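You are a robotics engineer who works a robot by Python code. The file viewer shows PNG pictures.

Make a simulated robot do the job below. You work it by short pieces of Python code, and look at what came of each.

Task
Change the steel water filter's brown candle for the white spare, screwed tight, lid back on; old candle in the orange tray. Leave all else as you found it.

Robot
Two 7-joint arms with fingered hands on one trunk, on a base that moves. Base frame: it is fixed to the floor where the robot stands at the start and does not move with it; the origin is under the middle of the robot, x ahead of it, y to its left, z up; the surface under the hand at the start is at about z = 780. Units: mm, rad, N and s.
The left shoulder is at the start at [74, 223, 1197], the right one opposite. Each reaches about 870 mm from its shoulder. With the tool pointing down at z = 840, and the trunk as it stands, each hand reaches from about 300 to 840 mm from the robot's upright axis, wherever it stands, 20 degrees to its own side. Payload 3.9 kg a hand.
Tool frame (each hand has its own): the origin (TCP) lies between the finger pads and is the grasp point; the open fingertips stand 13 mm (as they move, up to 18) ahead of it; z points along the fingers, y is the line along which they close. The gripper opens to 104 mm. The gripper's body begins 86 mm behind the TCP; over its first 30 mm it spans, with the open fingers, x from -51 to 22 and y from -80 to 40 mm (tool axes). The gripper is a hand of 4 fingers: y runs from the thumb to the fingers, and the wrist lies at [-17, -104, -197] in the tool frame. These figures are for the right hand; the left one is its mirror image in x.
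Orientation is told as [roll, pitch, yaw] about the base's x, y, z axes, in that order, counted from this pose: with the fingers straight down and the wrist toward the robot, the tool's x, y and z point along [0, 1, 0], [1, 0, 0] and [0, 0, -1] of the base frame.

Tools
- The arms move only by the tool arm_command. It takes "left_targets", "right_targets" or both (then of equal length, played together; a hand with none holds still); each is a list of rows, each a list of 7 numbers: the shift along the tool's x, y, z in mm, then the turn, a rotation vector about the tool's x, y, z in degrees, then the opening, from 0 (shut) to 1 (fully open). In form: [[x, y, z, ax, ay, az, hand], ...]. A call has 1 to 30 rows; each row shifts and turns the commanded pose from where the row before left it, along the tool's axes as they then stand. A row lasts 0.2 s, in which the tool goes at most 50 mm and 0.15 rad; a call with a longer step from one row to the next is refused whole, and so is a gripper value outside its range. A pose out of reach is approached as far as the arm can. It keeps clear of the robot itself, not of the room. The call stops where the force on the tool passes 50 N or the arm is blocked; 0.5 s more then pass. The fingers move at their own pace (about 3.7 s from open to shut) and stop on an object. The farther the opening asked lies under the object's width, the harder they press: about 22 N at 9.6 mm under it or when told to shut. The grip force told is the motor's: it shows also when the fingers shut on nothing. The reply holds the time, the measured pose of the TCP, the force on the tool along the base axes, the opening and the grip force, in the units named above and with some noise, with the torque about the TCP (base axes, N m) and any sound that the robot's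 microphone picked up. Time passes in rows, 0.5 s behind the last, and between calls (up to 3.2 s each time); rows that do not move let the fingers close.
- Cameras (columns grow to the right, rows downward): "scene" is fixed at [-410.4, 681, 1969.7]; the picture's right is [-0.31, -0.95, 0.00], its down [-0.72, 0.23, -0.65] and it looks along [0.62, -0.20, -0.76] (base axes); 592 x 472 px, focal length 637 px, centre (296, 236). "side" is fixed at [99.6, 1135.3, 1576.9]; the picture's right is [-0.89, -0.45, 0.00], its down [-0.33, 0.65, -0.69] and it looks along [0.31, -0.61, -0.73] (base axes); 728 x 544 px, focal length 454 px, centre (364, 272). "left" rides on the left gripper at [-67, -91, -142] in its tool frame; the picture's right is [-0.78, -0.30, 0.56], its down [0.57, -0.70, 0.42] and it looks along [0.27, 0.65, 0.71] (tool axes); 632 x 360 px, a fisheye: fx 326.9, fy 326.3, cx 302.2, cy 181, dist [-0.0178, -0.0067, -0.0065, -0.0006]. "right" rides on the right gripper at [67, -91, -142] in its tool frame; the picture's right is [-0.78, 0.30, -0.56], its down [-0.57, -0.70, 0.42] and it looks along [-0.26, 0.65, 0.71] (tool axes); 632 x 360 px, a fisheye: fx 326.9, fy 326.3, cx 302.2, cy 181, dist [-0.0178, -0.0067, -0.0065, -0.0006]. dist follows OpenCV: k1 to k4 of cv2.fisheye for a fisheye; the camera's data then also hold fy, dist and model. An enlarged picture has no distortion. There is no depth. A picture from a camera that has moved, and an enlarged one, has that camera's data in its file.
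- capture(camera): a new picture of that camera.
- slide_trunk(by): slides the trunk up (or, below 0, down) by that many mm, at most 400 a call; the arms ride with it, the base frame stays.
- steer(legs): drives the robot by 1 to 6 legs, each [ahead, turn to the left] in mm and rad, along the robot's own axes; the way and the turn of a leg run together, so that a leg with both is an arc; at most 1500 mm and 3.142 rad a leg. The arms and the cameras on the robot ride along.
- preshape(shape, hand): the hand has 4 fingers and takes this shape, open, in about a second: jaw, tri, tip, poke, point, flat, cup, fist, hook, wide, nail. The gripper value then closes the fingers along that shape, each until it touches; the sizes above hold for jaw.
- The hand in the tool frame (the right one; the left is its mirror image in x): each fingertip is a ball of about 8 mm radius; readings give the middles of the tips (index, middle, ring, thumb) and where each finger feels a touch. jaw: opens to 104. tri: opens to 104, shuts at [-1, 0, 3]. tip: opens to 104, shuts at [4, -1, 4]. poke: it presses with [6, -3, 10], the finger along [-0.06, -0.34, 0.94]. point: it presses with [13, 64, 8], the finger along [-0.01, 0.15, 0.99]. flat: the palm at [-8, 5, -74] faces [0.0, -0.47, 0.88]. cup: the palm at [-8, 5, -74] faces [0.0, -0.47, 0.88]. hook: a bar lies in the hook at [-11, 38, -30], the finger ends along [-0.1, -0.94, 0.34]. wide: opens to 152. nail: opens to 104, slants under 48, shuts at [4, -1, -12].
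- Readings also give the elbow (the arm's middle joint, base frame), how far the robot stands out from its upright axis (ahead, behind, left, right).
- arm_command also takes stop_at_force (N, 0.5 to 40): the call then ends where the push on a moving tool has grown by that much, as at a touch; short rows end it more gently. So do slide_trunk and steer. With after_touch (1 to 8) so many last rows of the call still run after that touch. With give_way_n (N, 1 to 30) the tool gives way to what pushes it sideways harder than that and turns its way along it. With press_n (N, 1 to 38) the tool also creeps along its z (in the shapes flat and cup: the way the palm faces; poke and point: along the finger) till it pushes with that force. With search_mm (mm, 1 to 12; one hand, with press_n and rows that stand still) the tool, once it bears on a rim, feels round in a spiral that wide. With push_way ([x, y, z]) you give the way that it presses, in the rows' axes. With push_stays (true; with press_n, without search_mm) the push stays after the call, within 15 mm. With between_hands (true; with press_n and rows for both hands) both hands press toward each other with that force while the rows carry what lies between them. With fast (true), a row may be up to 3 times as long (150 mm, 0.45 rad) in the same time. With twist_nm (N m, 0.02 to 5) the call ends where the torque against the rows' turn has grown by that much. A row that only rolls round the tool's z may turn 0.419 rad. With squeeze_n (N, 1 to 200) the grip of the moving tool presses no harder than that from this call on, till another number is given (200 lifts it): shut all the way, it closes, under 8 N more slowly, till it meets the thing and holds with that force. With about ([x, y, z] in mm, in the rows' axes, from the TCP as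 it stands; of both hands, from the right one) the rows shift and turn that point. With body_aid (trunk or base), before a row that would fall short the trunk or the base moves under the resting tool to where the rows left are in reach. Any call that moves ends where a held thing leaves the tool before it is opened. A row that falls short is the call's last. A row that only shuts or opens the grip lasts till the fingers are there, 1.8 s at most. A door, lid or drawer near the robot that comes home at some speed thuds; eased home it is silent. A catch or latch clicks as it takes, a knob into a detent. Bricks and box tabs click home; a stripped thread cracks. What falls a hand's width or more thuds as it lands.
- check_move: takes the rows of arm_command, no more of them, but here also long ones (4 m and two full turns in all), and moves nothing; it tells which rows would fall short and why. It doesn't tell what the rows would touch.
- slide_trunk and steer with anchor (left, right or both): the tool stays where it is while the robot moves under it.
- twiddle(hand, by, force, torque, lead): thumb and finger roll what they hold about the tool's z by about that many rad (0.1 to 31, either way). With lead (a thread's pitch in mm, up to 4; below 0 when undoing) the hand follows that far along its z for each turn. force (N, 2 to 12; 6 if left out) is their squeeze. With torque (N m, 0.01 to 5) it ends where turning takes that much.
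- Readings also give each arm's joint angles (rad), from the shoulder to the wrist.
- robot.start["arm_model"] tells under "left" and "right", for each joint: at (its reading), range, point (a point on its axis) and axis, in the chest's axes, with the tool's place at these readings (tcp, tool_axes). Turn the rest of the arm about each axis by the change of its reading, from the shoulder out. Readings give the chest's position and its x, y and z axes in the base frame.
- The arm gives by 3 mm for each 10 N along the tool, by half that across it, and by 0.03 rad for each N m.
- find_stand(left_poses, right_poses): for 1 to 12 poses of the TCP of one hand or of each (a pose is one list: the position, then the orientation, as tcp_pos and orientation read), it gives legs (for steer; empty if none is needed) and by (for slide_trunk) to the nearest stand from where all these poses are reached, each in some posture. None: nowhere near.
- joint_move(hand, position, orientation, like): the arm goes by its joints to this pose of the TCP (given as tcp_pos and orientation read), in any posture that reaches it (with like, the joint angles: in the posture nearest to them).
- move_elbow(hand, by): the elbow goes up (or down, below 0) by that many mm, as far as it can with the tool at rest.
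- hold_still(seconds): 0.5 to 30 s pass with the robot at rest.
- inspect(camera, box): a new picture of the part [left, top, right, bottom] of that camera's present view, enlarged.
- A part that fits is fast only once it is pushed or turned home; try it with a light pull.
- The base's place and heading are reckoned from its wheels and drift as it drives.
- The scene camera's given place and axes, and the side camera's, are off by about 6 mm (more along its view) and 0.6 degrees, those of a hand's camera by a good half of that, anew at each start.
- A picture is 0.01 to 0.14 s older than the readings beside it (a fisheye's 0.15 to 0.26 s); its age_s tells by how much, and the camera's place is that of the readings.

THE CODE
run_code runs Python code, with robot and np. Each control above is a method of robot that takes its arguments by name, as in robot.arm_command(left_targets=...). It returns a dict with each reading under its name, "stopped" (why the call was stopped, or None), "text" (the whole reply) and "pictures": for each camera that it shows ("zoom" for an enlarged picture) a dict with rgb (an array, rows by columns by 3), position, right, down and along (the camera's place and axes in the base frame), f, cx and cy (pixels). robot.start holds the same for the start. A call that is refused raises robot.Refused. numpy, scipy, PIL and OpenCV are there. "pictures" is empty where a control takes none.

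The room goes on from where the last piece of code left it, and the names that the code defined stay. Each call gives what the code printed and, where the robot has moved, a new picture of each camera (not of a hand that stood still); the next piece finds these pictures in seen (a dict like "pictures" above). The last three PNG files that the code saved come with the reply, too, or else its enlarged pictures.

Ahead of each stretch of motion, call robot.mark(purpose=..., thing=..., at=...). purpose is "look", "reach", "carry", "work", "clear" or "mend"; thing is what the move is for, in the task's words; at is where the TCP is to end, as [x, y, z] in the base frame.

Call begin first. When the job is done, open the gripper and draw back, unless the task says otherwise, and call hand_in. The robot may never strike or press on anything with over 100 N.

Request:
begin()

```text
The code runs in /workdir/runs/start0.
t: 0.0
left_tcp_pos: [534.6, 309.8, 989.9]
left_orientation: [-0.001, 0.002, -0.001]
left_ft_force: [0.2, -0.3, 0.8]
left_torque: [-0.02, -0.01, -0.02]
left_width: 103.9
left_finger_force: 0.1
left_shape: jaw
left_fingertips: [[-11.7, 58.9, 2.6], [10.9, 59.4, 4.0], [35.0, 60.2, 0.5], [0.8, -60.5, 1.6]]
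left_joint angles: [0.202, 0.634, 0.002, 2.203, 0.536, -1.66, 0.407]
left_elbow: [160.1, 391.5, 975.4]
right_tcp_pos: [505.1, -178.9, 1042.6]
right_orientation: [-0.001, 0.0, 0.0]
right_ft_force: [0.5, 1.0, 0.2]
right_torque: [-0.01, 0.01, 0.02]
right_width: 104.0
right_finger_force: 0.1
right_shape: jaw
right_fingertips: [[12.2, 59.4, 2.4], [-11.6, 60.0, 4.4], [-34.8, 58.7, 0.0], [-0.2, -59.8, 0.9]]
right_joint angles: [0.417, 0.309, -0.239, 2.32, 0.201, -2.009, 0.508]
right_elbow: [220.7, -295.0, 956.5]
trunk travel left (down, up): [-649.0, 291.0]
robot x, y, heading: [-3.9, -1.1, 0.005]
stands out: [612.0, 235.0, 467.0, 360.0]
chest position: [0.1, 0.0, 1197.6]
chest axes: [[1.0, 0.0, -0.0002], [0.0, 1.0, -0.0001], [0.0002, 0.0001, 1.0]]
at 0 s; pictures: scene, right, left, side
```

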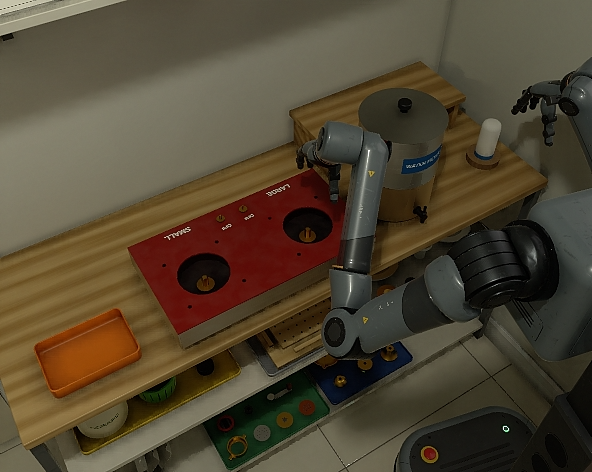

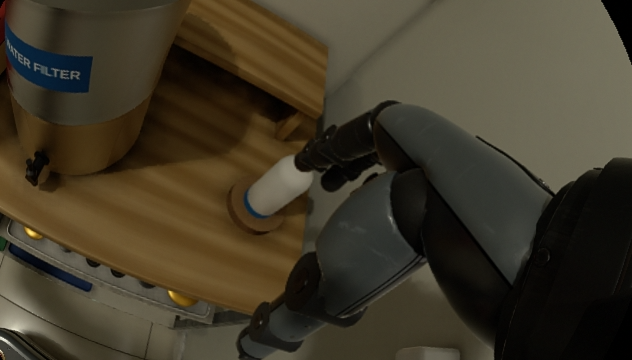

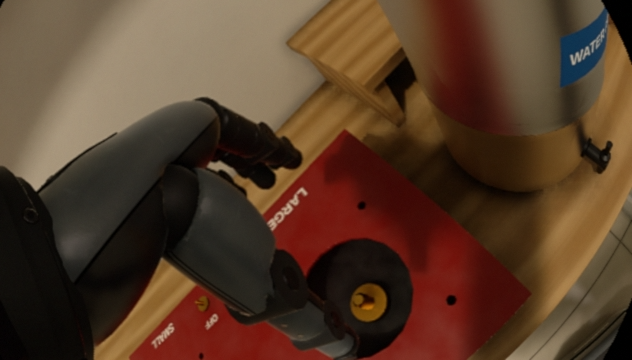

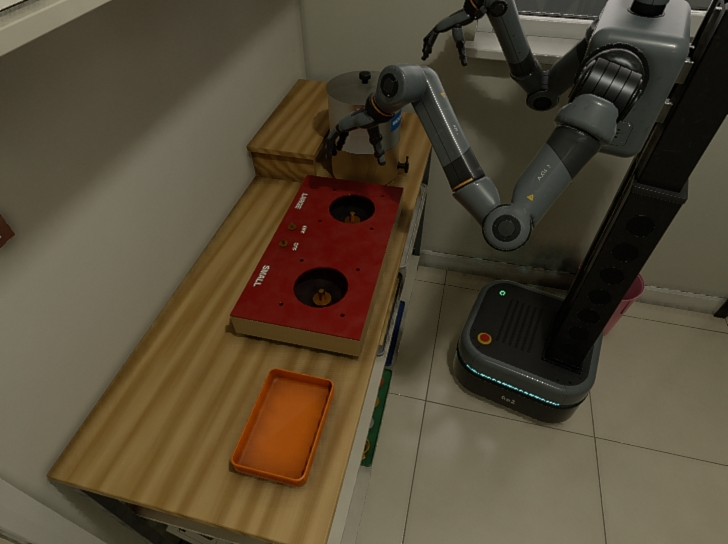

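```python
import json
print(robot.start.keys())
for k,v in robot.start['pictures'].items():
    print(k,{a:b for a,b in v.items() if a!='rgb'})
print(robot.start['arm_model'])
r=robot.inspect(camera='scene',box=[340,60,540,240])
r=robot.inspect(camera='side',box=[290,50,450,210])
r=robot.inspect(camera='scene',box=[440,100,530,190])
```

```text
dict_keys(['stopped', 'text', 't', 'left_tcp_pos', 'left_orientation', 'left_ft_force', 'left_torque', 'left_width', 'left_finger_force', 'left_shape', 'left_fingertips', 'left_joint angles', 'left_elbow', 'right_tcp_pos', 'right_orientation', 'right_ft_force', 'right_torque', 'right_width', 'right_finger_force', 'right_shape', 'right_fingertips', 'right_joint angles', 'right_elbow', 'trunk travel left (down, up)', 'robot x, y, heading', 'stands out', 'chest position', 'chest axes', 'pictures', 'arm_model'])
scene {'position': array([-410.4,  681. , 1969.7]), 'right': array([-0.3095, -0.9509,  0.    ]), 'down': array([-0.72  ,  0.2344, -0.6532]), 'along': array([ 0.6211, -0.2022, -0.7572]), 'f': 637.0, 'cx': 296.0, 'cy': 236.0, 'age_s': 0.113}
right {'position': array([ 415.4, -112.9, 1184.9]), 'right': array([ 0.2959, -0.7763,  0.5565]), 'down': array([-0.702 , -0.5719, -0.4245]), 'along': array([ 0.6479, -0.2649, -0.7142]), 'f': 326.9, 'cx': 302.2, 'cy': 181.0, 'fy': 326.3, 'dist': array([-0.0178, -0.0067, -0.0065, -0.0006]), 'model': 'fisheye', 'age_s': 0.261}
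left {'position': array([ 444.3,  244.6, 1132.1]), 'right': array([-0.2968, -0.7754, -0.5574]), 'down': array([-0.7011,  0.5733, -0.424 ]), 'along': array([ 0.6483,  0.265 , -0.7138]), 'f': 326.9, 'cx': 302.2, 'cy': 181.0, 'fy': 326.3, 'dist': array([-0.0178, -0.0067, -0.0065, -0.0006]), 'model': 'fisheye', 'age_s': 0.237}
side {'position': array([  99.6, 1135.3, 1576.9]), 'right': array([-0.8925, -0.4511,  0.    ]), 'down': array([-0.3274,  0.6478, -0.6879]), 'along': array([ 0.3103, -0.6139, -0.7258]), 'f': 454.5, 'cx': 364.0, 'cy': 272.0, 'age_s': 0.088}
{'left': {'at': [0.20298, 0.6339, 0.00175, 2.20278, 0.53529, -1.65946, 0.40596], 'range': [[-1.15192, 2.96706], [-0.40143, 2.56563], [-2.56563, 2.56563], [0.03491, 2.51327], [-2.86234, 2.86234], [-2.00713, 2.00713], [-3.00197, 3.00197]], 'point': [[69.8, 153.5, 0.1], [74.0, 222.9, 0.5], [90.5, 273.7, -67.8], [158.2, 390.8, -221.3], [253.9, 360.9, -169.1], [430.4, 326.3, -10.4], [463.5, 326.3, -54.4]], 'axis': [[0.0, -0.9553, -0.2956], [0.9795, -0.0596, 0.1927], [-0.1905, -0.5866, 0.7871], [0.0679, -0.8078, -0.5856], [-0.6776, 0.3935, -0.6213], [-0.3152, -0.9187, -0.2381], [-0.6019, -0.0005, 0.7986]], 'slides': [False, False, False, False, False, False, False], 'tcp': [534.9, 309.6, -207.0], 'tool_axes': [[-0.0003, 1.0, 0.0004], [1.0, 0.0003, 0.0001], [0.0001, 0.0004, -1.0]]}, 'right': {'at': [0.41678, 0.30857, -0.23911, 2.31902, 0.20019, -2.0094, 0.50754], 'range': [[-1.15192, 2.96706], [-0.40143, 2.56563], [-2.56563, 2.56563], [0.03491, 2.51327], [-2.86234, 2.86234], [-2.00713, 2.00713], [-3.00197, 3.00197]], 'point': [[69.8, -153.6, 0.1], [78.1, -222.6, 1.7], [113.3, -246.7, -73.8], [221.7, -292.9, -241.0], [289.6, -244.1, -165.0], [400.7, -195.9, 42.0], [433.8, -195.9, -1.9]], 'axis': [[0.0, -0.9554, 0.2955], [-0.9143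, -0.1196, -0.3869], [0.4049, -0.2784, -0.8709], [0.2131, -0.8976, 0.3859], [0.3762, 0.4399, 0.8154], [0.3881, -0.874, 0.2925], [0.6019, 0.0001, -0.7986]], 'slides': [False, False, False, False, False, False, False], 'tcp': [505.2, -179.1, -154.5], 'tool_axes': [[0.0, 1.0, 0.0001], [1.0, 0.0, 0.0001], [0.0001, 0.0001, -1.0]]}}
at 0 s; pictures: 002_zoom.png, 003_zoom.png, 004_zoom.png
```

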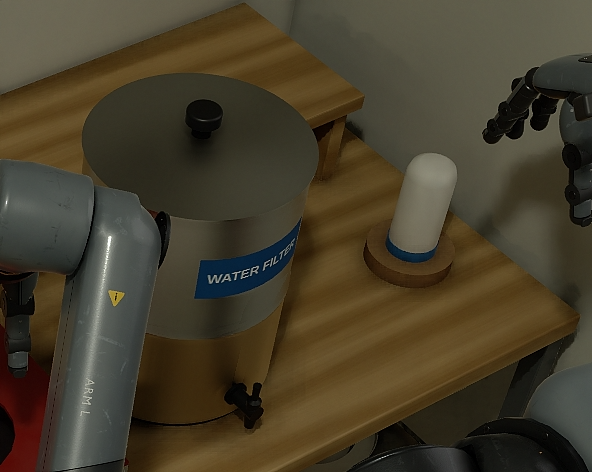

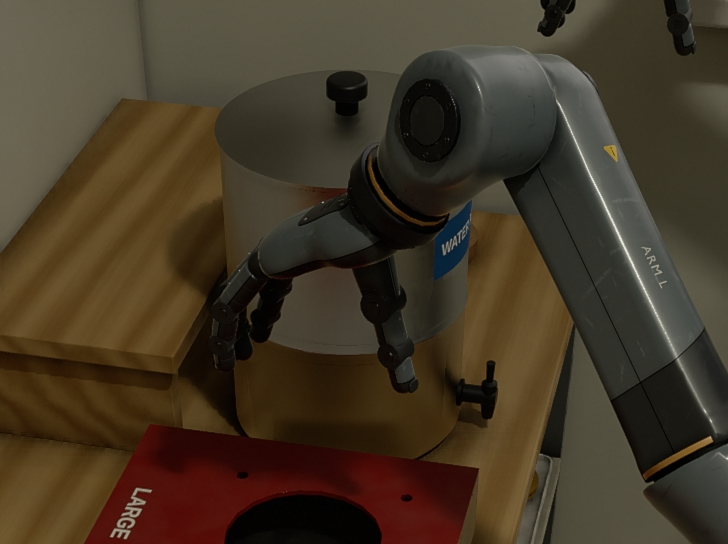

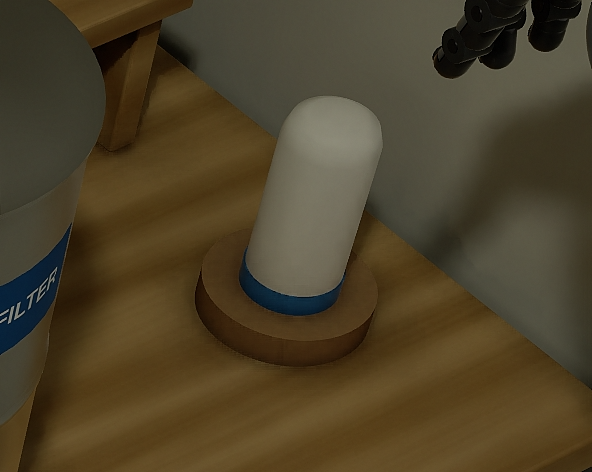

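```python
import cv2
from PIL import Image
from scipy.spatial.transform import Rotation as Rot
from scipy.optimize import least_squares
np.set_printoptions(precision=2,suppress=True,linewidth=160)
def ray(p,u,v):
    if p.get('model')=='fisheye':
        K=np.array([[p['f'],0,p['cx']],[0,p['fy'],p['cy']],[0,0,1.]])
        x,y=cv2.fisheye.undistortPoints(np.array([[[u,v]]],float),K,np.array(p['dist'],float))[0,0]
    else:
        x=(u-p['cx'])/p['f'];y=(v-p['cy'])/p.get('fy',p['f'])
    d=np.array(p['right'])*x+np.array(p['down'])*y+np.array(p['along'])
    return np.array(p['position'],float),d/np.linalg.norm(d)
def onz(p,u,v,z):
    o,d=ray(p,u,v);return o+d*(z-o[2])/d[2]
def proj(p,P):
    P=np.atleast_2d(np.array(P,float))-p['position']
    c=np.stack([P@p['right'],P@p['down'],P@p['along']],1)
    if p.get('model')=='fisheye':
        r=np.hypot(c[:,0],c[:,1]);th=np.arctan2(r,c[:,2]);k=p['dist']
        td=th*(1+k[0]*th**2+k[1]*th**4+k[2]*th**6+k[3]*th**8)
        return np.stack([p['cx']+p['f']*td*c[:,0]/r,p['cy']+p['fy']*td*c[:,1]/r],1)
    return np.stack([p['cx']+p['f']*c[:,0]/c[:,2],p['cy']+p.get('fy',p['f'])*c[:,1]/c[:,2]],1)
def tri(*obs):
    A=np.zeros((3,3));b=np.zeros(3);R=[]
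    for p,u,v in obs:
        o,d=ray(p,u,v);M=np.eye(3)-np.outer(d,d);A+=M;b+=M@o;R.append((o,M))
    X=np.linalg.solve(A,b)
    return X,[round(float(np.linalg.norm(M@(X-o))),1) for o,M in R]
def zoom(cam,box):
    return robot.inspect(camera=cam,box=[int(b) for b in box])['pictures']['zoom']
def save(p,name,s=1,gain=1,pts=None):
    im=np.clip(p['rgb'].astype(float)*gain,0,255).astype(np.uint8)
    if s!=1: im=cv2.resize(im,None,fx=s,fy=s,interpolation=cv2.INTER_CUBIC)
    im=np.ascontiguousarray(im)
    if pts is not None:
        for u,v in proj(p,pts):
            if abs(u)<5000 and abs(v)<5000: cv2.circle(im,(int(round((u+.5)*s-.5)),int(round((v+.5)*s-.5))),1,(0,255,0),-1)
    Image.fromarray(im).save(name)
def circ(c,r,n=60):
    a=np.linspace(0,2*np.pi,n,endpoint=False)
    return np.array(c,float)+np.stack([r*np.cos(a),r*np.sin(a),0*a],1)
S0=robot.start['pictures']
zs1=zoom('scene',[350,70,460,160]); zd1=zoom('side',[315,55,415,130]); zs2=zoom('scene',[440,100,530,190])
for z in (zs1,zd1,zs2): print({a:b for a,b in z.items() if a!='rgb'},z['rgb'].shape)
```

```text
{'position': array([-410.4,  681. , 1969.7]), 'right': array([-0.31, -0.95,  0.  ]), 'down': array([-0.72,  0.23, -0.65]), 'along': array([ 0.62, -0.2 , -0.76]), 'f': 3341.0, 'cx': -275.6, 'cy': 870.6, 'age_s': 0.113} (472, 592, 3)
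{'position': array([  99.6, 1135.3, 1576.9]), 'right': array([-0.89, -0.45,  0.  ]), 'down': array([-0.33,  0.65, -0.69]), 'along': array([ 0.31, -0.61, -0.73]), 'f': 3296.7, 'cx': 356.7, 'cy': 1574.0, 'age_s': 0.088} (544, 728, 3)
{'position': array([-410.4,  681. , 1969.7]), 'right': array([-0.31, -0.95,  0.  ]), 'down': array([-0.72,  0.23, -0.65]), 'along': array([ 0.62, -0.2 , -0.76]), 'f': 3341.0, 'cx': -695.2, 'cy': 713.2, 'age_s': 0.113} (472, 592, 3)
at 0 s; pictures: 005_zoom.png, 006_zoom.png, 007_zoom.png
```

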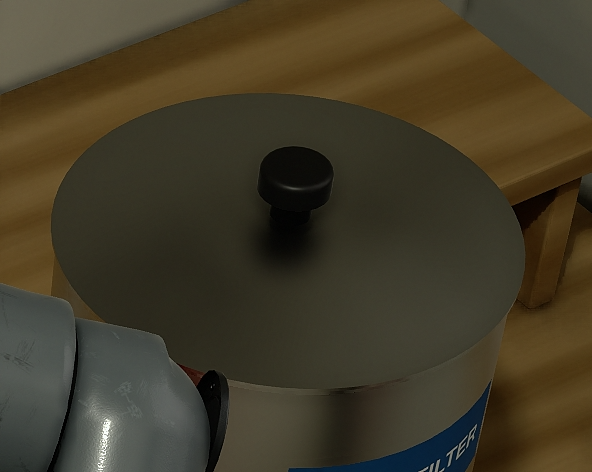

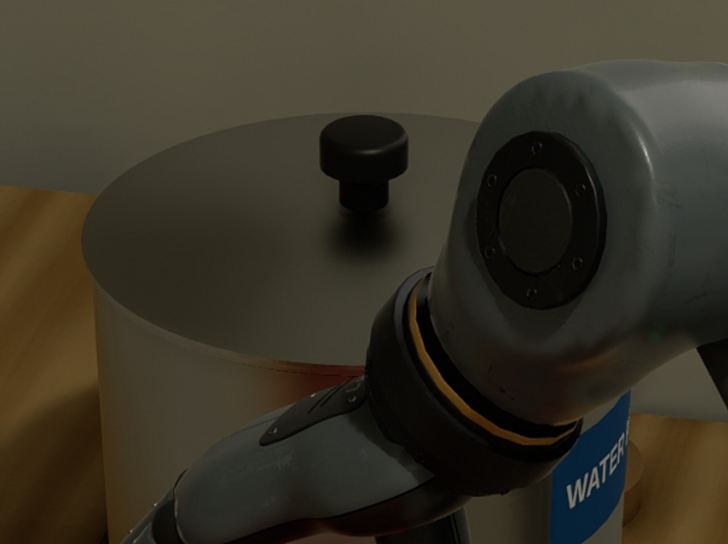

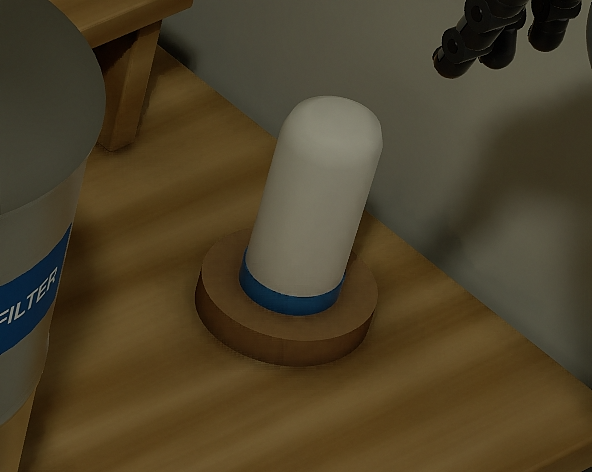

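```python
K,e=tri((zs1,297,169),(zd1,364,134));print('knob top',K,e)
print('knob dia',75/3341*np.dot(K-zs1['position'],zs1['along']),89/3296.7*np.dot(K-zd1['position'],zd1['along']))
def fitcirc(obs,x0,fixz=None,fixr=None):
    def f(x):
        z=x[2] if fixz is None else fixz; r=x[3] if fixr is None else fixr
        return [np.linalg.norm(onz(p,u,v,z)[:2]-x[:2])-r for p,pts in obs for u,v in pts]
    s=least_squares(f,x0);return s.x,np.round(s.fun,1)
print(fitcirc([(zs1,[(51,225),(100,135),(260,93),(400,118),(500,190),(525,260),(480,338),(330,388),(230,379),(80,297)]),(zd1,[(82,240),(130,170),(250,124),(450,117),(130,310),(250,355),(350,365)])],[550,0,1050,110]))
Sc,Sd,Rr,Ll=S0['scene'],S0['side'],S0['right'],S0['left']
print('stove corners',tri((Sc,128,248),(Sd,230,316)),tri((Sc,177,334),(Sd,361,341)))
print('stove far',tri((Ll,346,129),(Sd,306,176)),tri((Ll,531,294),(Sd,403,187)))
print('table corner',tri((Sc,547,179),(Rr,305,340)))
print('shelf',tri((Sc,289,110),(Sd,247,148),(Ll,287,43)),tri((Sc,420,61),(Sd,299,79)),tri((Sc,465,97),(Rr,324,113)))
print('tray',tri((Sc,35,347),(Sd,230,463)),tri((Sc,118,308),(Sd,272,368)),tri((Sc,142,352),(Sd,334,381)),tri((Sc,52,394),(Sd,304,484)))
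print('candle top',tri((zs2,334,115),(Rr,303,167)))
zr1=zoom('right',[200,120,360,260]); zr2=zoom('right',[0,0,220,200]); zl1=zoom('left',[370,0,632,220])
```

```text
knob top [ 627.17   83.75 1077.46] [1.7, 1.7]
knob dia 32.343686995966245 31.633291896630336
(array([ 622.95,   86.63, 1045.38,  103.06]), array([-0.9, -0.5, -2.8, -1.2, -0.3,  0.8,  0.2,  0.4,  0.1, -0.2,  2.1,  1.4,  0.8,  0.4,  1.4, -0. , -1.6]))
stove corners (array([588.62, 757.09, 857.62]), [2.4, 2.4]) (array([327.19, 694.83, 860.46]), [2.6, 2.6])
stove far (array([717.27, 270.31, 854.89]), [3.1, 3.1]) (array([454.59, 208.96, 861.5 ]), [1.8, 1.8])
table corner (array([ 533.3 , -336.81,  798.52]), [13.4, 13.4])
shelf (array([909.55, 268.99, 890.56]), [2.7, 4.8, 6.9]) (array([1006.16, -161.74,  893.2 ]), [1.8, 1.8]) (array([ 814.25, -208.14,  893.59]), [4.2, 4.2])
tray (array([421.59, 981.73, 814.21]), [5.8, 5.8]) (array([460.34, 803.81, 821.67]), [4.9, 4.9]) (array([343.19, 771.36, 811.71]), [6.6, 6.6]) (array([295.94, 954.96, 818.48]), [3.8, 3.8])
candle top (array([ 674.88, -206.78,  913.78]), [3.9, 3.9])
at 0 s; pictures: 008_zoom.png, 009_zoom.png, 010_zoom.png
```

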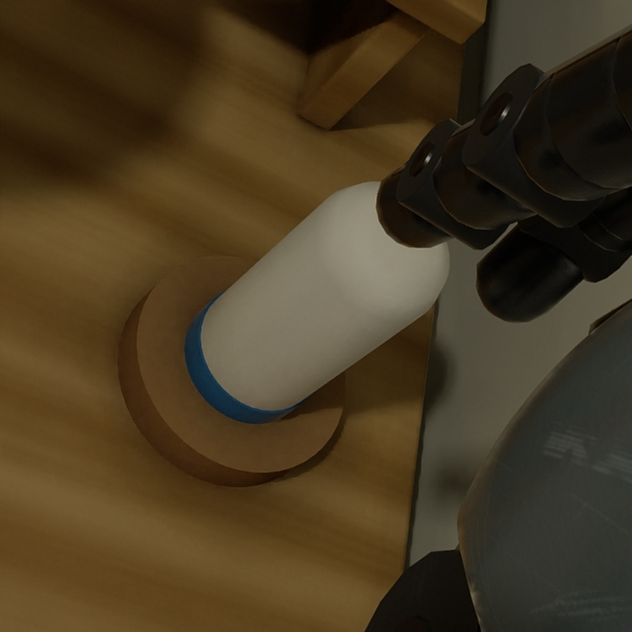

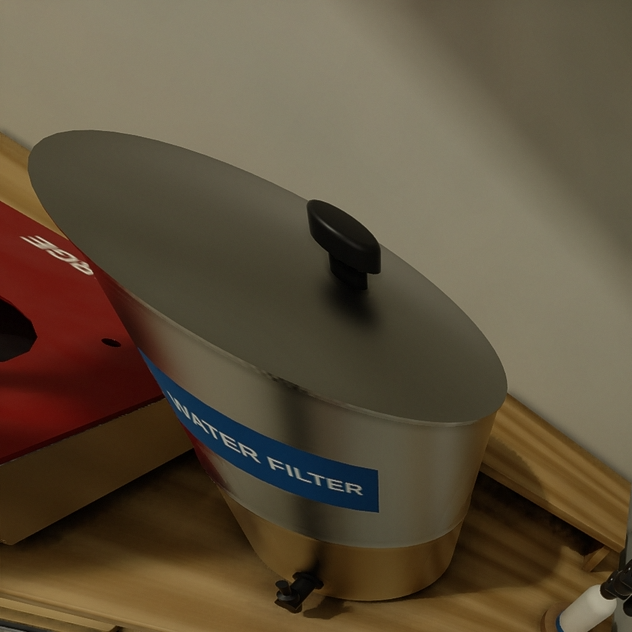

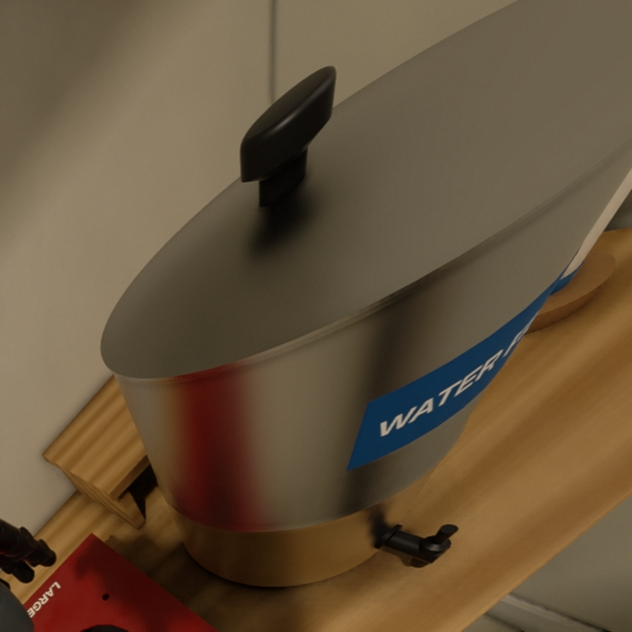

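```python
for z in (zr1,zr2,zl1): print({a:b for a,b in z.items() if a!='rgb'},z['rgb'].shape)
print(tri((zr2,344,223),(zl1,289,107)))
print(tri((zr2,344,223),(zl1,289,107),(zs1,297,169),(zd1,364,134)))
rimR=(zr2,[(28,163),(45,138),(90,130),(200,153),(280,187),(420,270),(480,330),(507,385),(490,417),(450,423),(350,405),(250,366),(150,303),(70,238)])
rimL=(zl1,[(100,350),(120,302),(170,245),(230,190),(400,65),(500,10),(115,374),(160,378),(250,357),(350,314),(450,260),(550,198),(620,148)])
print(fitcirc([rimR,rimL],[620,80,1050,103]))
print(fitcirc([rimR],[620,80,1050,103],fixr=103),fitcirc([rimL],[620,80,1050,103],fixr=103))
# holder top
hS=(zs2,[(201,275),(212,246),(245,226),(210,303),(240,328),(290,340),(340,333),(370,312),(379,285),(368,257)])
hR=(zr1,[(137,335),(150,292),(180,264),(220,255),(145,385),(175,435),(220,465),(265,473),(310,460),(338,430),(345,395)])
print('holder',fitcirc([hS,hR],[670,-200,800,45]))
bS=(zs2,[(245,258),(252,280),(275,293),(300,296),(325,293),(340,284)])
bR=(zr1,[(210,305),(201,330),(206,365),(225,393),(255,409),(285,409)])
print('blue top',fitcirc([bS,bR],[670,-200,810,25]))
hbS=(zs2,[(195,300),(208,332),(240,357),(290,367),(335,360),(365,340)])
hbR=(zr1,[(118,360),(127,410),(160,456),(200,480),(240,487),(275,480)])
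print('holder bottom',fitcirc([hbS,hbR],[670,-200,780,45]))
for z in (775,780,785):
  print(z,fitcirc([hbS],[670,-200,780,45],fixz=z)[0],fitcirc([hbR],[670,-200,780,45],fixz=z)[0])
print('base of filter',fitcirc([(zl1,[(190,555),(220,577),(270,587),(320,580),(370,555)]),(zr2,[(330,597),(370,601),(420,590),(447,570)])],[620,80,780,100]))
for nm,uv in dict(c1=(547,179),c2=(23,447),c3=(421,62)).items(): print(nm,onz(Sc,*uv,780))
print(onz(Sd,48,475,780),onz(Sd,325,540,780),onz(Sd,431,145,780))
```

```text
{'position': array([ 415.4, -112.9, 1184.9]), 'right': array([ 0.3 , -0.78,  0.56]), 'down': array([-0.7 , -0.57, -0.42]), 'along': array([ 0.65, -0.26, -0.71]), 'f': 1230.1, 'cx': 407.1, 'cy': 278.8, 'age_s': 0.261} (632, 632, 3)
{'position': array([ 415.4, -112.9, 1184.9]), 'right': array([ 0.3 , -0.78,  0.56]), 'down': array([-0.7 , -0.57, -0.42]), 'along': array([ 0.65, -0.26, -0.71]), 'f': 283.0, 'cx': 606.8, 'cy': 606.8, 'age_s': 0.261} (632, 632, 3)
{'position': array([ 444.3,  244.6, 1132.1]), 'right': array([-0.3 , -0.78, -0.56]), 'down': array([-0.7 ,  0.57, -0.42]), 'along': array([ 0.65,  0.27, -0.71]), 'f': 268.6, 'cx': 55.8, 'cy': 575.9, 'age_s': 0.237} (632, 632, 3)
(array([ 627.76,   84.45, 1080.  ]), [0.1, 0.1])
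(array([ 626.91,   84.61, 1079.15]), [1.1, 1.2, 2.8, 0.8])
(array([ 628.95,   84.  , 1044.27,  102.21]), array([ 0.1,  0.1,  0.1,  0.2, -1.3,  2.8, -2.2, -1.7,  1. ,  0.4,  0.9,  1.8, -0.9, -0.3,  2.6,  1.8, -2.8, -3. ,  2.8,  0.8,  1.3, -0.4, -0.4, -1.2, -1.4,
       -0.8, -0.4]))
(array([ 630.19,   85.38, 1043.23,  103.  ]), array([-0.2, -0. ,  0.1,  0.3, -1.1,  3.1, -2. , -1.6,  0.9,  0.2,  0.6,  1.4, -1.3, -0.6])) (array([ 630.86,   82.87, 1043.54,  103.  ]), array([ 2.3,  1.4, -3.1, -3.2,  3. ,  1.1,  1.2, -0.4, -0.2, -0.9, -1.1, -0.4,  0.1]))
holder (array([ 677.49, -209.54,  799.16,   45.22]), array([-2.7, -4.5, -3.2,  0.9,  3.7,  3.1,  2.4,  2.8,  3.9,  4.9, -0.7,  1.5,  3.2,  4. , -2.7, -3.5, -4.4, -4.4, -2.9, -0.8, -0.5]))
blue top (array([ 678.32, -209.89,  808.  ,   24.1 ]), array([-2.9,  0.1,  1.2,  1.3,  3.6,  5.3,  3.5,  0.6, -2.1, -3.4, -4.2, -3. ]))
holder bottom (array([ 679.88, -212.17,  772.72,   42.1 ]), array([-0.9, -0.9,  1. ,  1. ,  3. ,  6.8,  2.4, -0.2, -2.7, -3.9, -3.6, -1.9]))
775 [ 677.89 -214.6   812.7    45.18] [ 684.92 -209.58  812.62   44.96]
780 [ 673.34 -210.85  780.     44.99] [ 681.64 -208.4   780.     44.42]
785 [ 668.78 -207.1   780.05   44.8 ] [ 678.35 -207.22  780.     43.87]
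base of filter (array([632.82,  85.71, 785.9 ,  98.49]), array([ 0.8, -0.3, -0.6, -0.9, -0.4,  1.9,  0.7, -1.2,  0. ]))
c1 [ 549.15 -336.93  780.  ]
c2 [ 219.24 1026.79  780.  ]
c3 [1145.73 -249.8   780.  ]
[ 704.84 1126.87  780.  ] [236.12 999.22 780.  ] [ 503.17 -151.21  780.  ]
at 0 s; pictures: none, as the robot has not moved
```

```python
zt1=zoom('side',[215,355,355,495]); zt2=zoom('scene',[20,295,160,410]); zt3=zoom('side',[430,260,660,440])
```

```text
at 0 s; pictures: 011_zoom.png, 012_zoom.png, 013_zoom.png
```

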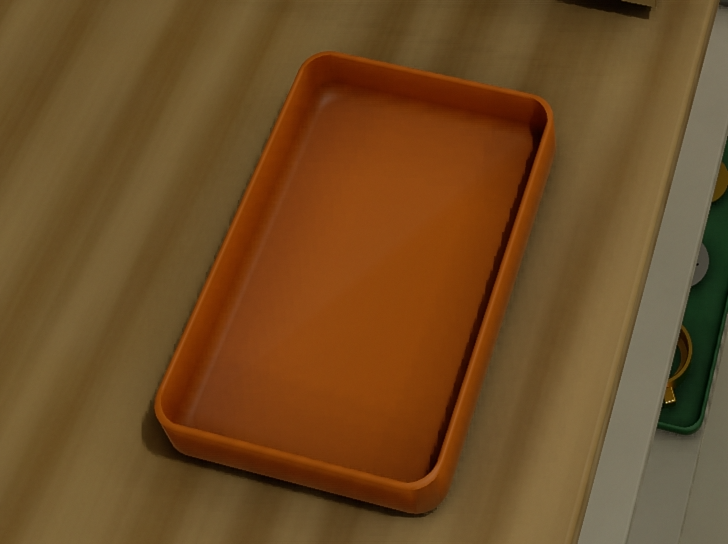

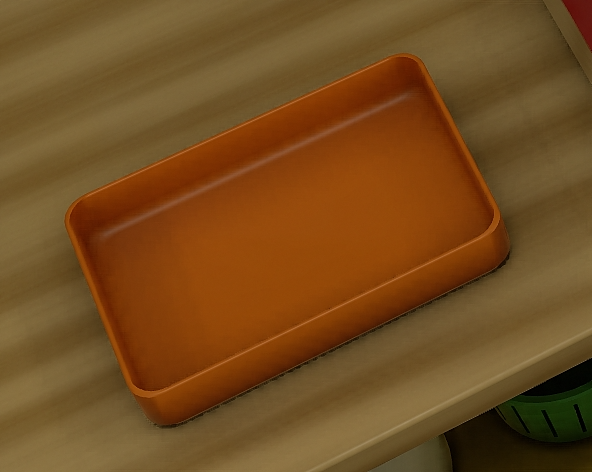

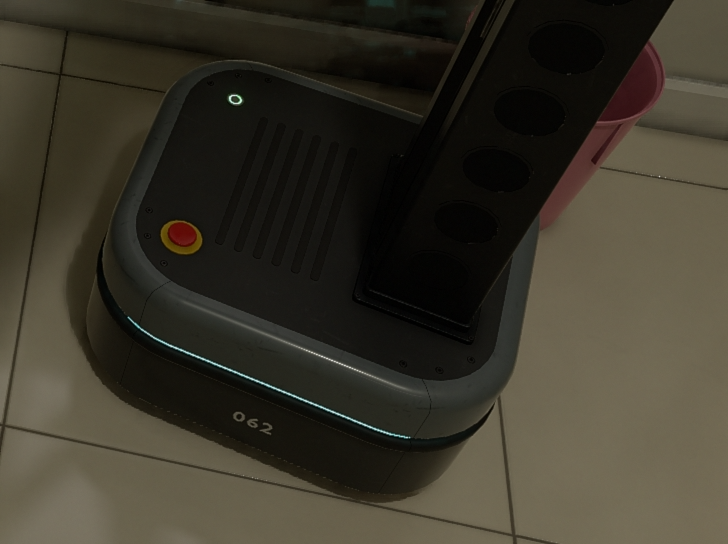

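```python
for a,b in [((315,55),(415,56)),((548,101),(497,226)),((428,485),(140,396)),((158,419),(69,205))]:
    print('tray',tri((zt1,*a),(zt2,*b)),onz(zt1,*a,812),onz(zt2,*b,812))
print('estop',tri((zt3,181,233),(Sc,430,453)),tri((zt3,235,99),(Sc,506,428)))
print('base',onz(zt3,103,245,220),onz(zt3,160,110,220),onz(zt3,280,380,170))
print('bucket',onz(zt3,662,80,280),onz(zt3,545,228,0), 'wall',onz(zt3,700,135,0),onz(Sd,420,262,0))
# wall shelf front edge
for z in (1400,1450,1500):print(z,onz(Sc,0,35,z),onz(Sc,105,0,z),onz(Sd,0,57,z),onz(Sd,133,0,z))
AM=robot.start['arm_model']
def fk(h,q,chest=np.array([0,0,1197.6])):
    m=AM[h];R=np.eye(3);t=np.zeros(3);pts=[];axs=[]
    for i in range(7):
        p=np.array(m['point'][i]);a=np.array(m['axis'][i]);a=a/np.linalg.norm(a)
        pts.append(R@p+t+chest);axs.append(R@a)
        Ri=cv2.Rodrigues(a*(q[i]-m['at'][i]))[0]
        t=t+R@(p-Ri@p);R=R@Ri
    return R@np.array(m['tcp'])+t+chest,R@np.array(m['tool_axes']).T,np.array(pts),np.array(axs)
R0=np.array([[0,1,0],[1,0,0],[0,0,-1.]]).T
def o2R(o): return Rot.from_euler('xyz',o).as_matrix()@R0
def R2o(R): return Rot.from_matrix(R@R0.T).as_euler('xyz')
def yawR(d): return o2R([0,0,np.radians(d)])
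def ik(h,P,R,chest,q0=None,marg=0.04,it=80):
    rg=np.array(AM[h]['range']);lo=rg[:,0]+marg;hi=rg[:,1]-marg
    q=np.clip(np.array(AM[h]['at'] if q0 is None else q0,float),lo,hi)
    for k in range(it):
        p,Rc,pts,axs=fk(h,q,chest)
        e=np.r_[(P-p)/300,Rot.from_matrix(R@Rc.T).as_rotvec()]
        if np.linalg.norm(e)<1e-3:break
        J=np.r_[np.cross(axs,p-pts).T/300,axs.T]
        free=np.ones(7,bool)
        for _ in range(3):
            Jf=J*free;dq=Jf.T@np.linalg.solve(Jf@Jf.T+0.002*np.eye(6),e)
            bad=((q<=lo+1e-6)&(dq<0))|((q>=hi-1e-6)&(dq>0))
            if not bad.any():break
            free&=~bad
        dq*=min(1,0.3/max(1e-9,abs(dq).max()));q=np.clip(q+dq,lo,hi)
    return q,np.linalg.norm(e)*300
for h in ('left','right'):
  for dx in (0,90):
    for tz in (1200,1300,1380,1460):
      for z in (1000,1190):
        ch=np.array([dx,0,tz]);q0,e=ik(h,np.array([628,84,z]),yawR(0),ch);rng=[]
        if e>2: print(h,dx,tz,z,'no',round(e));continue
        for s in (-1,1):
            q=q0;y=0
            while abs(y)<200:
                q,e=ik(h,np.array([628,84,z]),yawR(y+s*10),ch,q)
                if e>2:break
                y+=s*10
            rng.append(y)
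        print(h,dx,tz,z,rng)
```

```text
tray (array([461.56, 802.73, 815.99]), [4.3, 4.3]) [467.86 798.34 812.  ] [459.56 804.53 812.  ]
tray (array([343.92, 776.16, 819.68]), [6.0, 6.0]) [352.02 768.51 812.  ] [342.44 779.22 812.  ]
tray (array([300.74, 953.08, 822.05]), [5.2, 5.2]) [307.97 947.34 812.  ] [301.81 957.89 812.  ]
tray (array([417.43, 980.51, 823.42]), [3.2, 3.2]) [425.34 976.31 812.  ] [422.19 984.68 812.  ]
estop (array([138.17, 113.63, 256.42]), [5.8, 5.8]) (array([ 137.58, -123.25,  252.02]), [4.6, 4.6])
base [221.72 139.42 220.  ] [223.9  -95.42 220.  ] [-13.93 189.15 170.  ]
bucket [-332.58 -375.14  280.  ] [-300.31 -327.95    0.  ] wall [-484.1  -608.61    0.  ] [ 560.1  -381.84    0.  ]
1400 [ 615.21  852.3  1400.  ] [ 673.99  676.66 1400.  ] [ 620.93  888.3  1400.  ] [ 640.15  700.36 1400.  ]
1450 [ 525.2   837.26 1450.  ] [ 578.82  677.04 1450.  ] [ 473.58  958.11 1450.  ] [ 487.37  823.3  1450.  ]
1500 [ 435.19  822.23 1500.  ] [ 483.65  677.42 1500.  ] [ 326.23 1027.93 1500.  ] [ 334.58  946.23 1500.  ]
left 0 1200 1000 [-150, 70]
left 0 1200 1190 [-120, 110]
left 0 1300 1000 [-140, 130]
left 0 1300 1190 [-140, 120]
left 0 1380 1000 [-120, 110]
left 0 1380 1190 [-150, 60]
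left 0 1460 1000 [-100, 90]
left 0 1460 1190 [-140, 80]
left 90 1200 1000 [-200, 130]
left 90 1200 1190 [-160, 130]
left 90 1300 1000 [-200, 70]
left 90 1300 1190 [-200, 130]
left 90 1380 1000 [-200, 90]
left 90 1380 1190 [-200, 130]
left 90 1460 1000 [-200, 140]
left 90 1460 1190 [-200, 60]
right 0 1200 1000 [-80, 120]
right 0 1200 1190 [-70, 110]
right 0 1300 1000 [-70, 110]
right 0 1300 1190 [-40, 110]
right 0 1380 1000 [-60, 100]
right 0 1380 1190 [-50, 120]
right 0 1460 1000 [-40, 80]
right 0 1460 1190 [-70, 110]
right 90 1200 1000 [-20, 180]
right 90 1200 1190 [-90, 150]
right 90 1300 1000 [-50, 170]
right 90 1300 1190 [-110, 170]
right 90 1380 1000 [-70, 150]
right 90 1380 1190 [-20, 180]
right 90 1460 1000 [-80, 130]
right 90 1460 1190 [-40, 180]
at 0 s; pictures: none, as the robot has not moved
```

```python
print('riser',onz(Rr,324,113,892),onz(Rr,328,47,892),onz(Ll,287,43,892),onz(Sc,465,97,892),onz(Sc,420,61,892),onz(Sc,289,110,892),onz(Sd,247,148,892),onz(Sd,315,155,892))
def candR(psi,theta,phi):
    # tool z along heading psi, theta below horizontal; phi=0 thumb down, roll about tool z
    return yawR(psi)@Rot.from_rotvec([-np.radians(90-theta),0,0]).as_matrix()@Rot.from_rotvec([0,0,np.radians(phi)]).as_matrix()
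print(candR(103,25,0),candR(103,25,-90))
TR=np.array([383,877,784.])
rs=np.random.RandomState(0)
def ikm(h,P,R,ch,n=6):
    best=ik(h,P,R,ch)
    for i in range(n):
        if best[1]<1:break
        c=ik(h,P,R,ch,np.array(AM[h]['at'])+rs.randn(7)*0.8)
        if c[1]<best[1]:best=c
    return best
for dx in (80,110,135):
  for tz in (1130,1200,1260,1320):
    ch=np.array([dx,0,tz]);out=[]
    for psi,th,phi in [(103,25,-90),(90,25,-90),(90,25,-70)]:
        R=candR(psi,th,phi);d=np.array([np.cos(np.radians(psi)),np.sin(np.radians(psi)),0])
        B=TR+d*50+[0,0,25];P=B-R[:,2]*100
        q,e=ikm('left',P,R,ch);out.append((round(e),round(q[3],2)))
    q,e=ikm('right',np.array([870,-70,925.]),yawR(15),ch)
    q2,e2=ikm('right',np.array([628,84,1195.]),yawR(40),ch)
    q3,e3=ikm('left',np.array([628,84,1195.]),yawR(20),ch)
    print(dx,tz,out,'riser',round(e),q[3].round(2),'top',round(e2),q2[5].round(2),round(e3),q3[5].round(2))
zq=zoom('side',[340,240,480,480]); zq2=zoom('side',[430,0,728,130])
```

```text
riser [ 823.33 -210.95  892.  ] [1011.89 -161.41  892.  ] [920.34 266.11 892.  ] [ 810.08 -205.52  892.  ] [1004.75 -161.58  892.  ] [905.71 272.37 892.  ] [900.64 276.81 892.  ] [712.21 221.6  892.  ]
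[[-0.97 -0.1  -0.2 ]
 [-0.22  0.41  0.88]
 [ 0.    0.91 -0.42]] [[ 0.1  -0.97 -0.2 ]
 [-0.41 -0.22  0.88]
 [-0.91  0.   -0.42]]
80 1130 [(0, np.float64(0.79)), (0, np.float64(0.83)), (0, np.float64(0.87))] riser 0 0.83 top 0 -1.81 0 -1.96
80 1200 [(13, np.float64(0.15)), (0, np.float64(0.9)), (0, np.float64(0.57))] riser 0 0.74 top 0 -1.8 0 -1.95
80 1260 [(39, np.float64(0.58)), (0, np.float64(0.58)), (0, np.float64(0.34))] riser 0 0.56 top 0 -1.78 0 -1.96
80 1320 [(63, np.float64(0.08)), (29, np.float64(0.1)), (35, np.float64(0.11))] riser 5 0.36 top 0 -1.77 0 -1.94
110 1130 [(0, np.float64(0.99)), (0, np.float64(0.96)), (0, np.float64(0.98))] riser 0 1.09 top 0 -1.84 0 -1.95
110 1200 [(0, np.float64(0.57)), (0, np.float64(1.06)), (0, np.float64(0.72))] riser 0 1.02 top 0 -1.83 0 -1.96
110 1260 [(25, np.float64(0.16)), (0, np.float64(0.73)), (0, np.float64(0.8))] riser 0 0.91 top 0 -1.83 0 -1.94
110 1320 [(54, np.float64(0.38)), (18, np.float64(0.13)), (23, np.float64(0.12))] riser 0 0.71 top 0 -1.81 0 -1.96
135 1130 [(0, np.float64(1.11)), (0, np.float64(1.04)), (0, np.float64(1.06))] riser 0 1.25 top 0 -1.86 0 -1.97
135 1200 [(0, np.float64(0.81)), (0, np.float64(1.16)), (0, np.float64(0.81))] riser 0 1.19 top 0 -1.85 0 -1.96
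135 1260 [(14, np.float64(0.17)), (0, np.float64(0.95)), (0, np.float64(0.86))] riser 0 1.1 top 0 -1.83 0 -1.96
135 1320 [(44, np.float64(0.61)), (5, np.float64(0.39)), (14, np.float64(0.48))] riser 0 0.94 top 0 -1.82 0 -1.94
at 0 s; pictures: 014_zoom.png, 015_zoom.png
```

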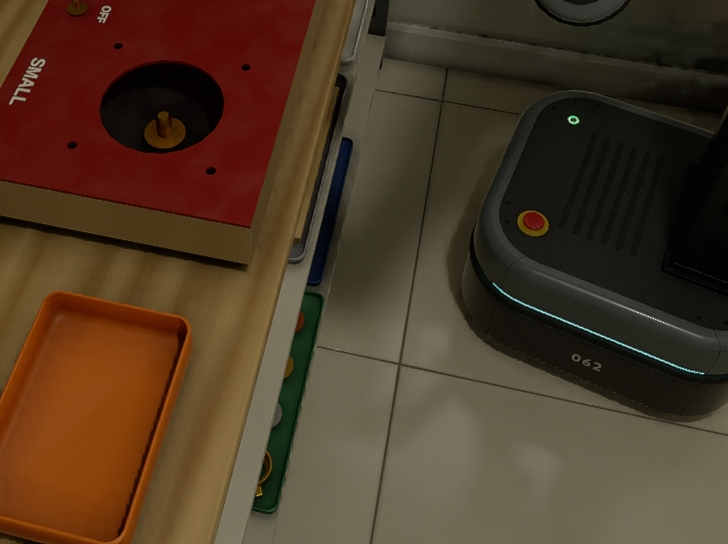

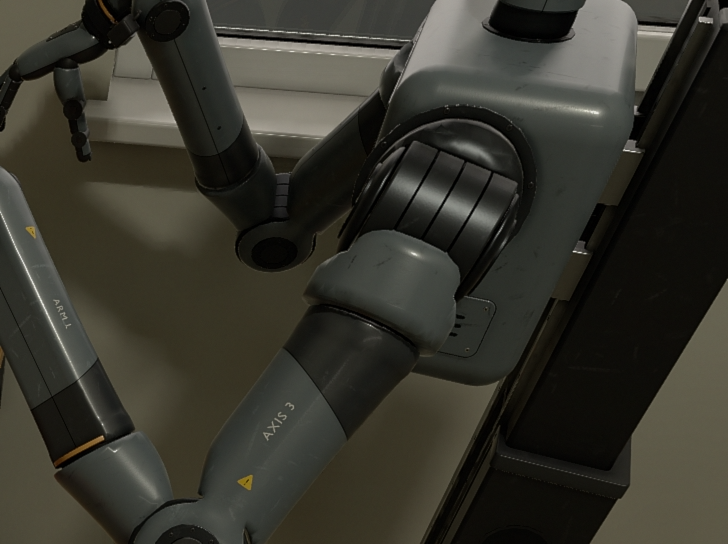

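```python
print('low tray',tri((Sc,330,403),(zq,318,284)))
last=robot.start
def show(r,hs=('left','right')):
    global last
    last=r
    print('t',r['t'],'stopped',r['stopped'],'chest',r.get('chest position'),'base',r.get('robot x, y, heading'),'out',r.get('stands out'))
    for h in hs:
        print(h,'pos',r[h+'_tcp_pos'],'ori',np.degrees(r[h+'_orientation']).round(1),'F',r[h+'_ft_force'],'T',r[h+'_torque'],'w',r[h+'_width'],'ff',r[h+'_finger_force'])
        print('   tips',r[h+'_fingertips'],'q',r[h+'_joint angles'],'elbow',r[h+'_elbow'])
    known=set(robot.start.keys())
    for k in r:
        if k not in known: print('  ',k,r[k])
    for l in r['text'].split('\n'):
        if l.split(':')[0] not in r: print('  >',l)
def pose(h,r=None):
    r=r or last
    return np.array(r[h+'_tcp_pos'],float),o2R(r[h+'_orientation'])
from scipy.spatial.transform import Slerp
from scipy.ndimage import uniform_filter1d
OP={'left':1.0,'right':1.0}
def plan(h,wps,v=200,w=0.62,blend=0.5,start=None,op0=None):
    """wps: (P,R,opening[,speed]); rounded corners, eased ends; gives poses at 0.2 s"""
    P,R=start or pose(h);o=OP[h] if op0 is None else op0
    T=[0];Ps=[P];Rs=[R];Os=[o]
    for wp in wps:
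        P2=Ps[-1] if wp[0] is None else np.array(wp[0],float);R2=Rs[-1] if wp[1] is None else wp[1];o2=Os[-1] if wp[2] is None else wp[2]
        vv=wp[3] if len(wp)>3 else v
        T.append(T[-1]+max(np.linalg.norm(P2-Ps[-1])/vv,Rot.from_matrix(Rs[-1].T@R2).magnitude()/w,abs(o2-Os[-1])*2.5,0.02));Ps.append(P2);Rs.append(R2);Os.append(o2)
    T=np.array(T);n=int(np.ceil((T[-1]+blend)/0.2-1e-6));T*=(n*0.2-blend)/T[-1]
    sl=Slerp(T,Rot.from_matrix(np.array(Rs)));Ps=np.array(Ps);out=[]
    for k in range(n+1):
        ts=np.clip(k*0.2-np.linspace(0,blend,21),0,T[-1])
        out.append((np.array([np.interp(ts,T,Ps[:,i]).mean() for i in range(3)]),sl(ts).mean().as_matrix(),float(np.interp(min(k*0.2,T[-1]),T,Os))))
    return out
def rows(pl):
    return [[*(a[1].T@(b[0]-a[0])).tolist(),*np.degrees(Rot.from_matrix(a[1].T@b[1]).as_rotvec()).tolist(),b[2]] for a,b in zip(pl,pl[1:])]
def chk(h,pl):
    rw=rows(pl if len(pl)<=31 else pl[:-1:2]+[pl[-1]])
    print(len(pl)-1,'rows:',robot.check_move(**{h+'_targets':rw})['text'])
def run(h,pl,**kw):
    rw=rows(pl)
    for i in range(0,len(rw),30):
        r=robot.arm_command(**{h+'_targets':rw[i:i+30]},**kw)
        if r['stopped']:break
    OP[h]=rw[-1][6];show(r,(h,));return r
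robot.mark(purpose='reach',thing="water filter's lid",at=[628,84,1079])
show(robot.steer(legs=[[108,0]]))
show(robot.slide_trunk(by=70))
```

```text
low tray (array([413.61, 300.93, 141.7 ]), [5.5, 5.5])
t 1.0 stopped None chest [112.9, -0.3, 1197.3] base [107.3, 1.3, 0.005] out [617.0, 235.0, 467.0, 360.0]
left pos [646.5, 310.0, 986.6] ori [-0.1  0.4  0. ] F [0.5, 0.7, 0.7] T [0.01, 0.02, 0.0] w 103.9 ff 0.0
   tips [[-11.7, 58.9, 2.6], [10.9, 59.4, 4.0], [35.0, 60.2, 0.5], [0.8, -60.5, 1.6]] q [0.204, 0.634, 0.002, 2.203, 0.536, -1.662, 0.407] elbow [266.2, 392.4, 971.8]
right pos [617.3, -178.7, 1039.7] ori [-0.1  0.4  0. ] F [0.9, -0.1, 0.2] T [0.03, 0.04, 0.0] w 104.0 ff 0.0
   tips [[12.2, 59.4, 2.4], [-11.6, 60.0, 4.4], [-34.4, 60.7, 0.5], [-0.2, -59.8, 0.9]] q [0.417, 0.309, -0.239, 2.318, 0.201, -2.011, 0.508] elbow [331.4, -295.8, 956.6]
t 2.5 stopped None chest [107.0, -0.9, 1267.4] base [106.9, 1.3, 0.005] out [613.0, 235.0, 466.0, 360.0]
left pos [643.4, 310.4, 1057.8] ori [0.  0.1 0.2] F [0.4, -0.3, 0.1] T [-0.02, 0.0, 0.01] w 103.9 ff 0.0
   tips [[-11.7, 58.9, 2.6], [10.9, 59.4, 4.0], [35.0, 60.2, 0.5], [0.8, -60.5, 1.6]] q [0.202, 0.634, 0.0, 2.201, 0.534, -1.656, 0.405] elbow [265.4, 391.1, 1045.4]
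right pos [612.4, -179.7, 1110.9] ori [-0.1  0.   0. ] F [0.2, -0.8, -0.4] T [0.01, -0.04, 0.0] w 104.0 ff 0.0
   tips [[12.2, 59.4, 2.4], [-11.6, 60.0, 4.4], [-34.4, 60.7, 0.5], [-0.2, -59.8, 0.9]] q [0.415, 0.309, -0.241, 2.32, 0.201, -2.009, 0.51] elbow [327.8, -293.3, 1026.1]
at 2 s; pictures: scene, right, left, side
```

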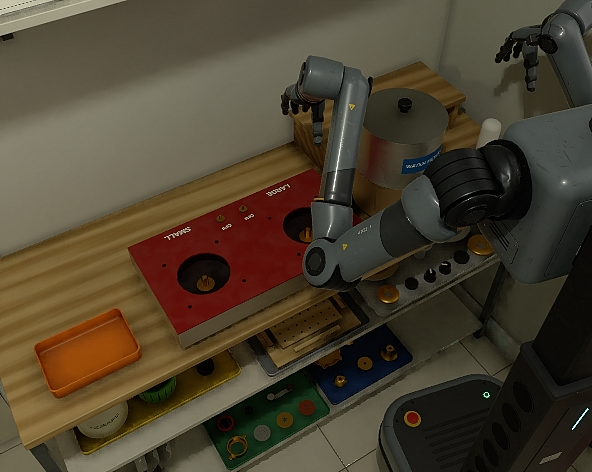

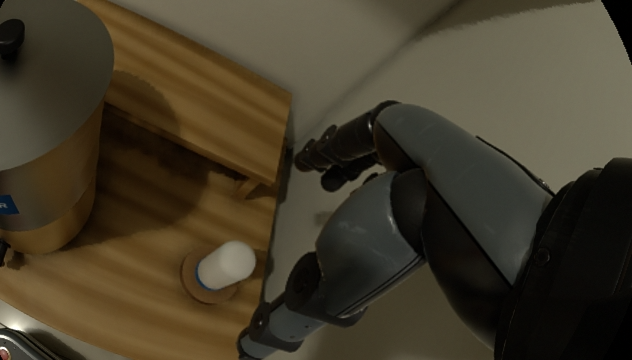

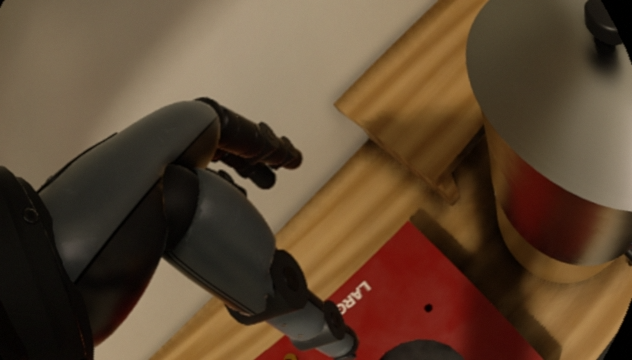

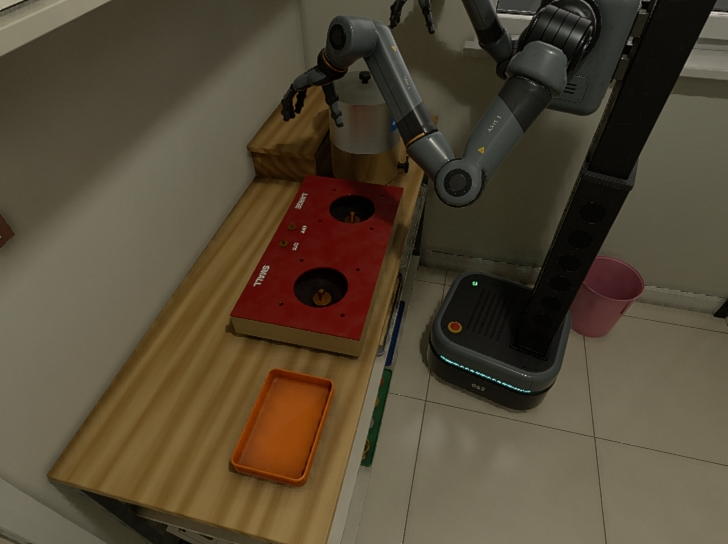

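```python
S1=dict(seen)
zr3=zoom('right',[170,225,270,315]); zr4=zoom('right',[0,0,130,180]); zl2=zoom('left',[455,0,632,215])
for z in (zr3,zr4,zl2): print({a:b for a,b in z.items() if a!='rgb'})
c=robot.capture(camera='right');print(c.keys());print(c['text'])
```

```text
{'position': array([ 521.9, -112.5, 1254.5]), 'right': array([ 0.3 , -0.78,  0.56]), 'down': array([-0.7 , -0.57, -0.42]), 'along': array([ 0.65, -0.27, -0.71]), 'f': 1752.9, 'cx': 806.5, 'cy': -213.2, 'age_s': 0.255}
{'position': array([ 521.9, -112.5, 1254.5]), 'right': array([ 0.3 , -0.78,  0.56]), 'down': array([-0.7 , -0.57, -0.42]), 'along': array([ 0.65, -0.27, -0.71]), 'f': 295.2, 'cx': 632.9, 'cy': 632.9, 'age_s': 0.255}
{'position': array([ 551.3,  243.1, 1201. ]), 'right': array([-0.3 , -0.78, -0.56]), 'down': array([-0.7 ,  0.57, -0.42]), 'along': array([ 0.65,  0.27, -0.71]), 'f': 271.8, 'cx': 49.0, 'cy': 582.7, 'age_s': 0.231}
dict_keys(['stopped', 'text', 'taken', 'pictures'])
taken
at 2 s; pictures: 019_zoom.png, 020_zoom.png, 021_zoom.png
```

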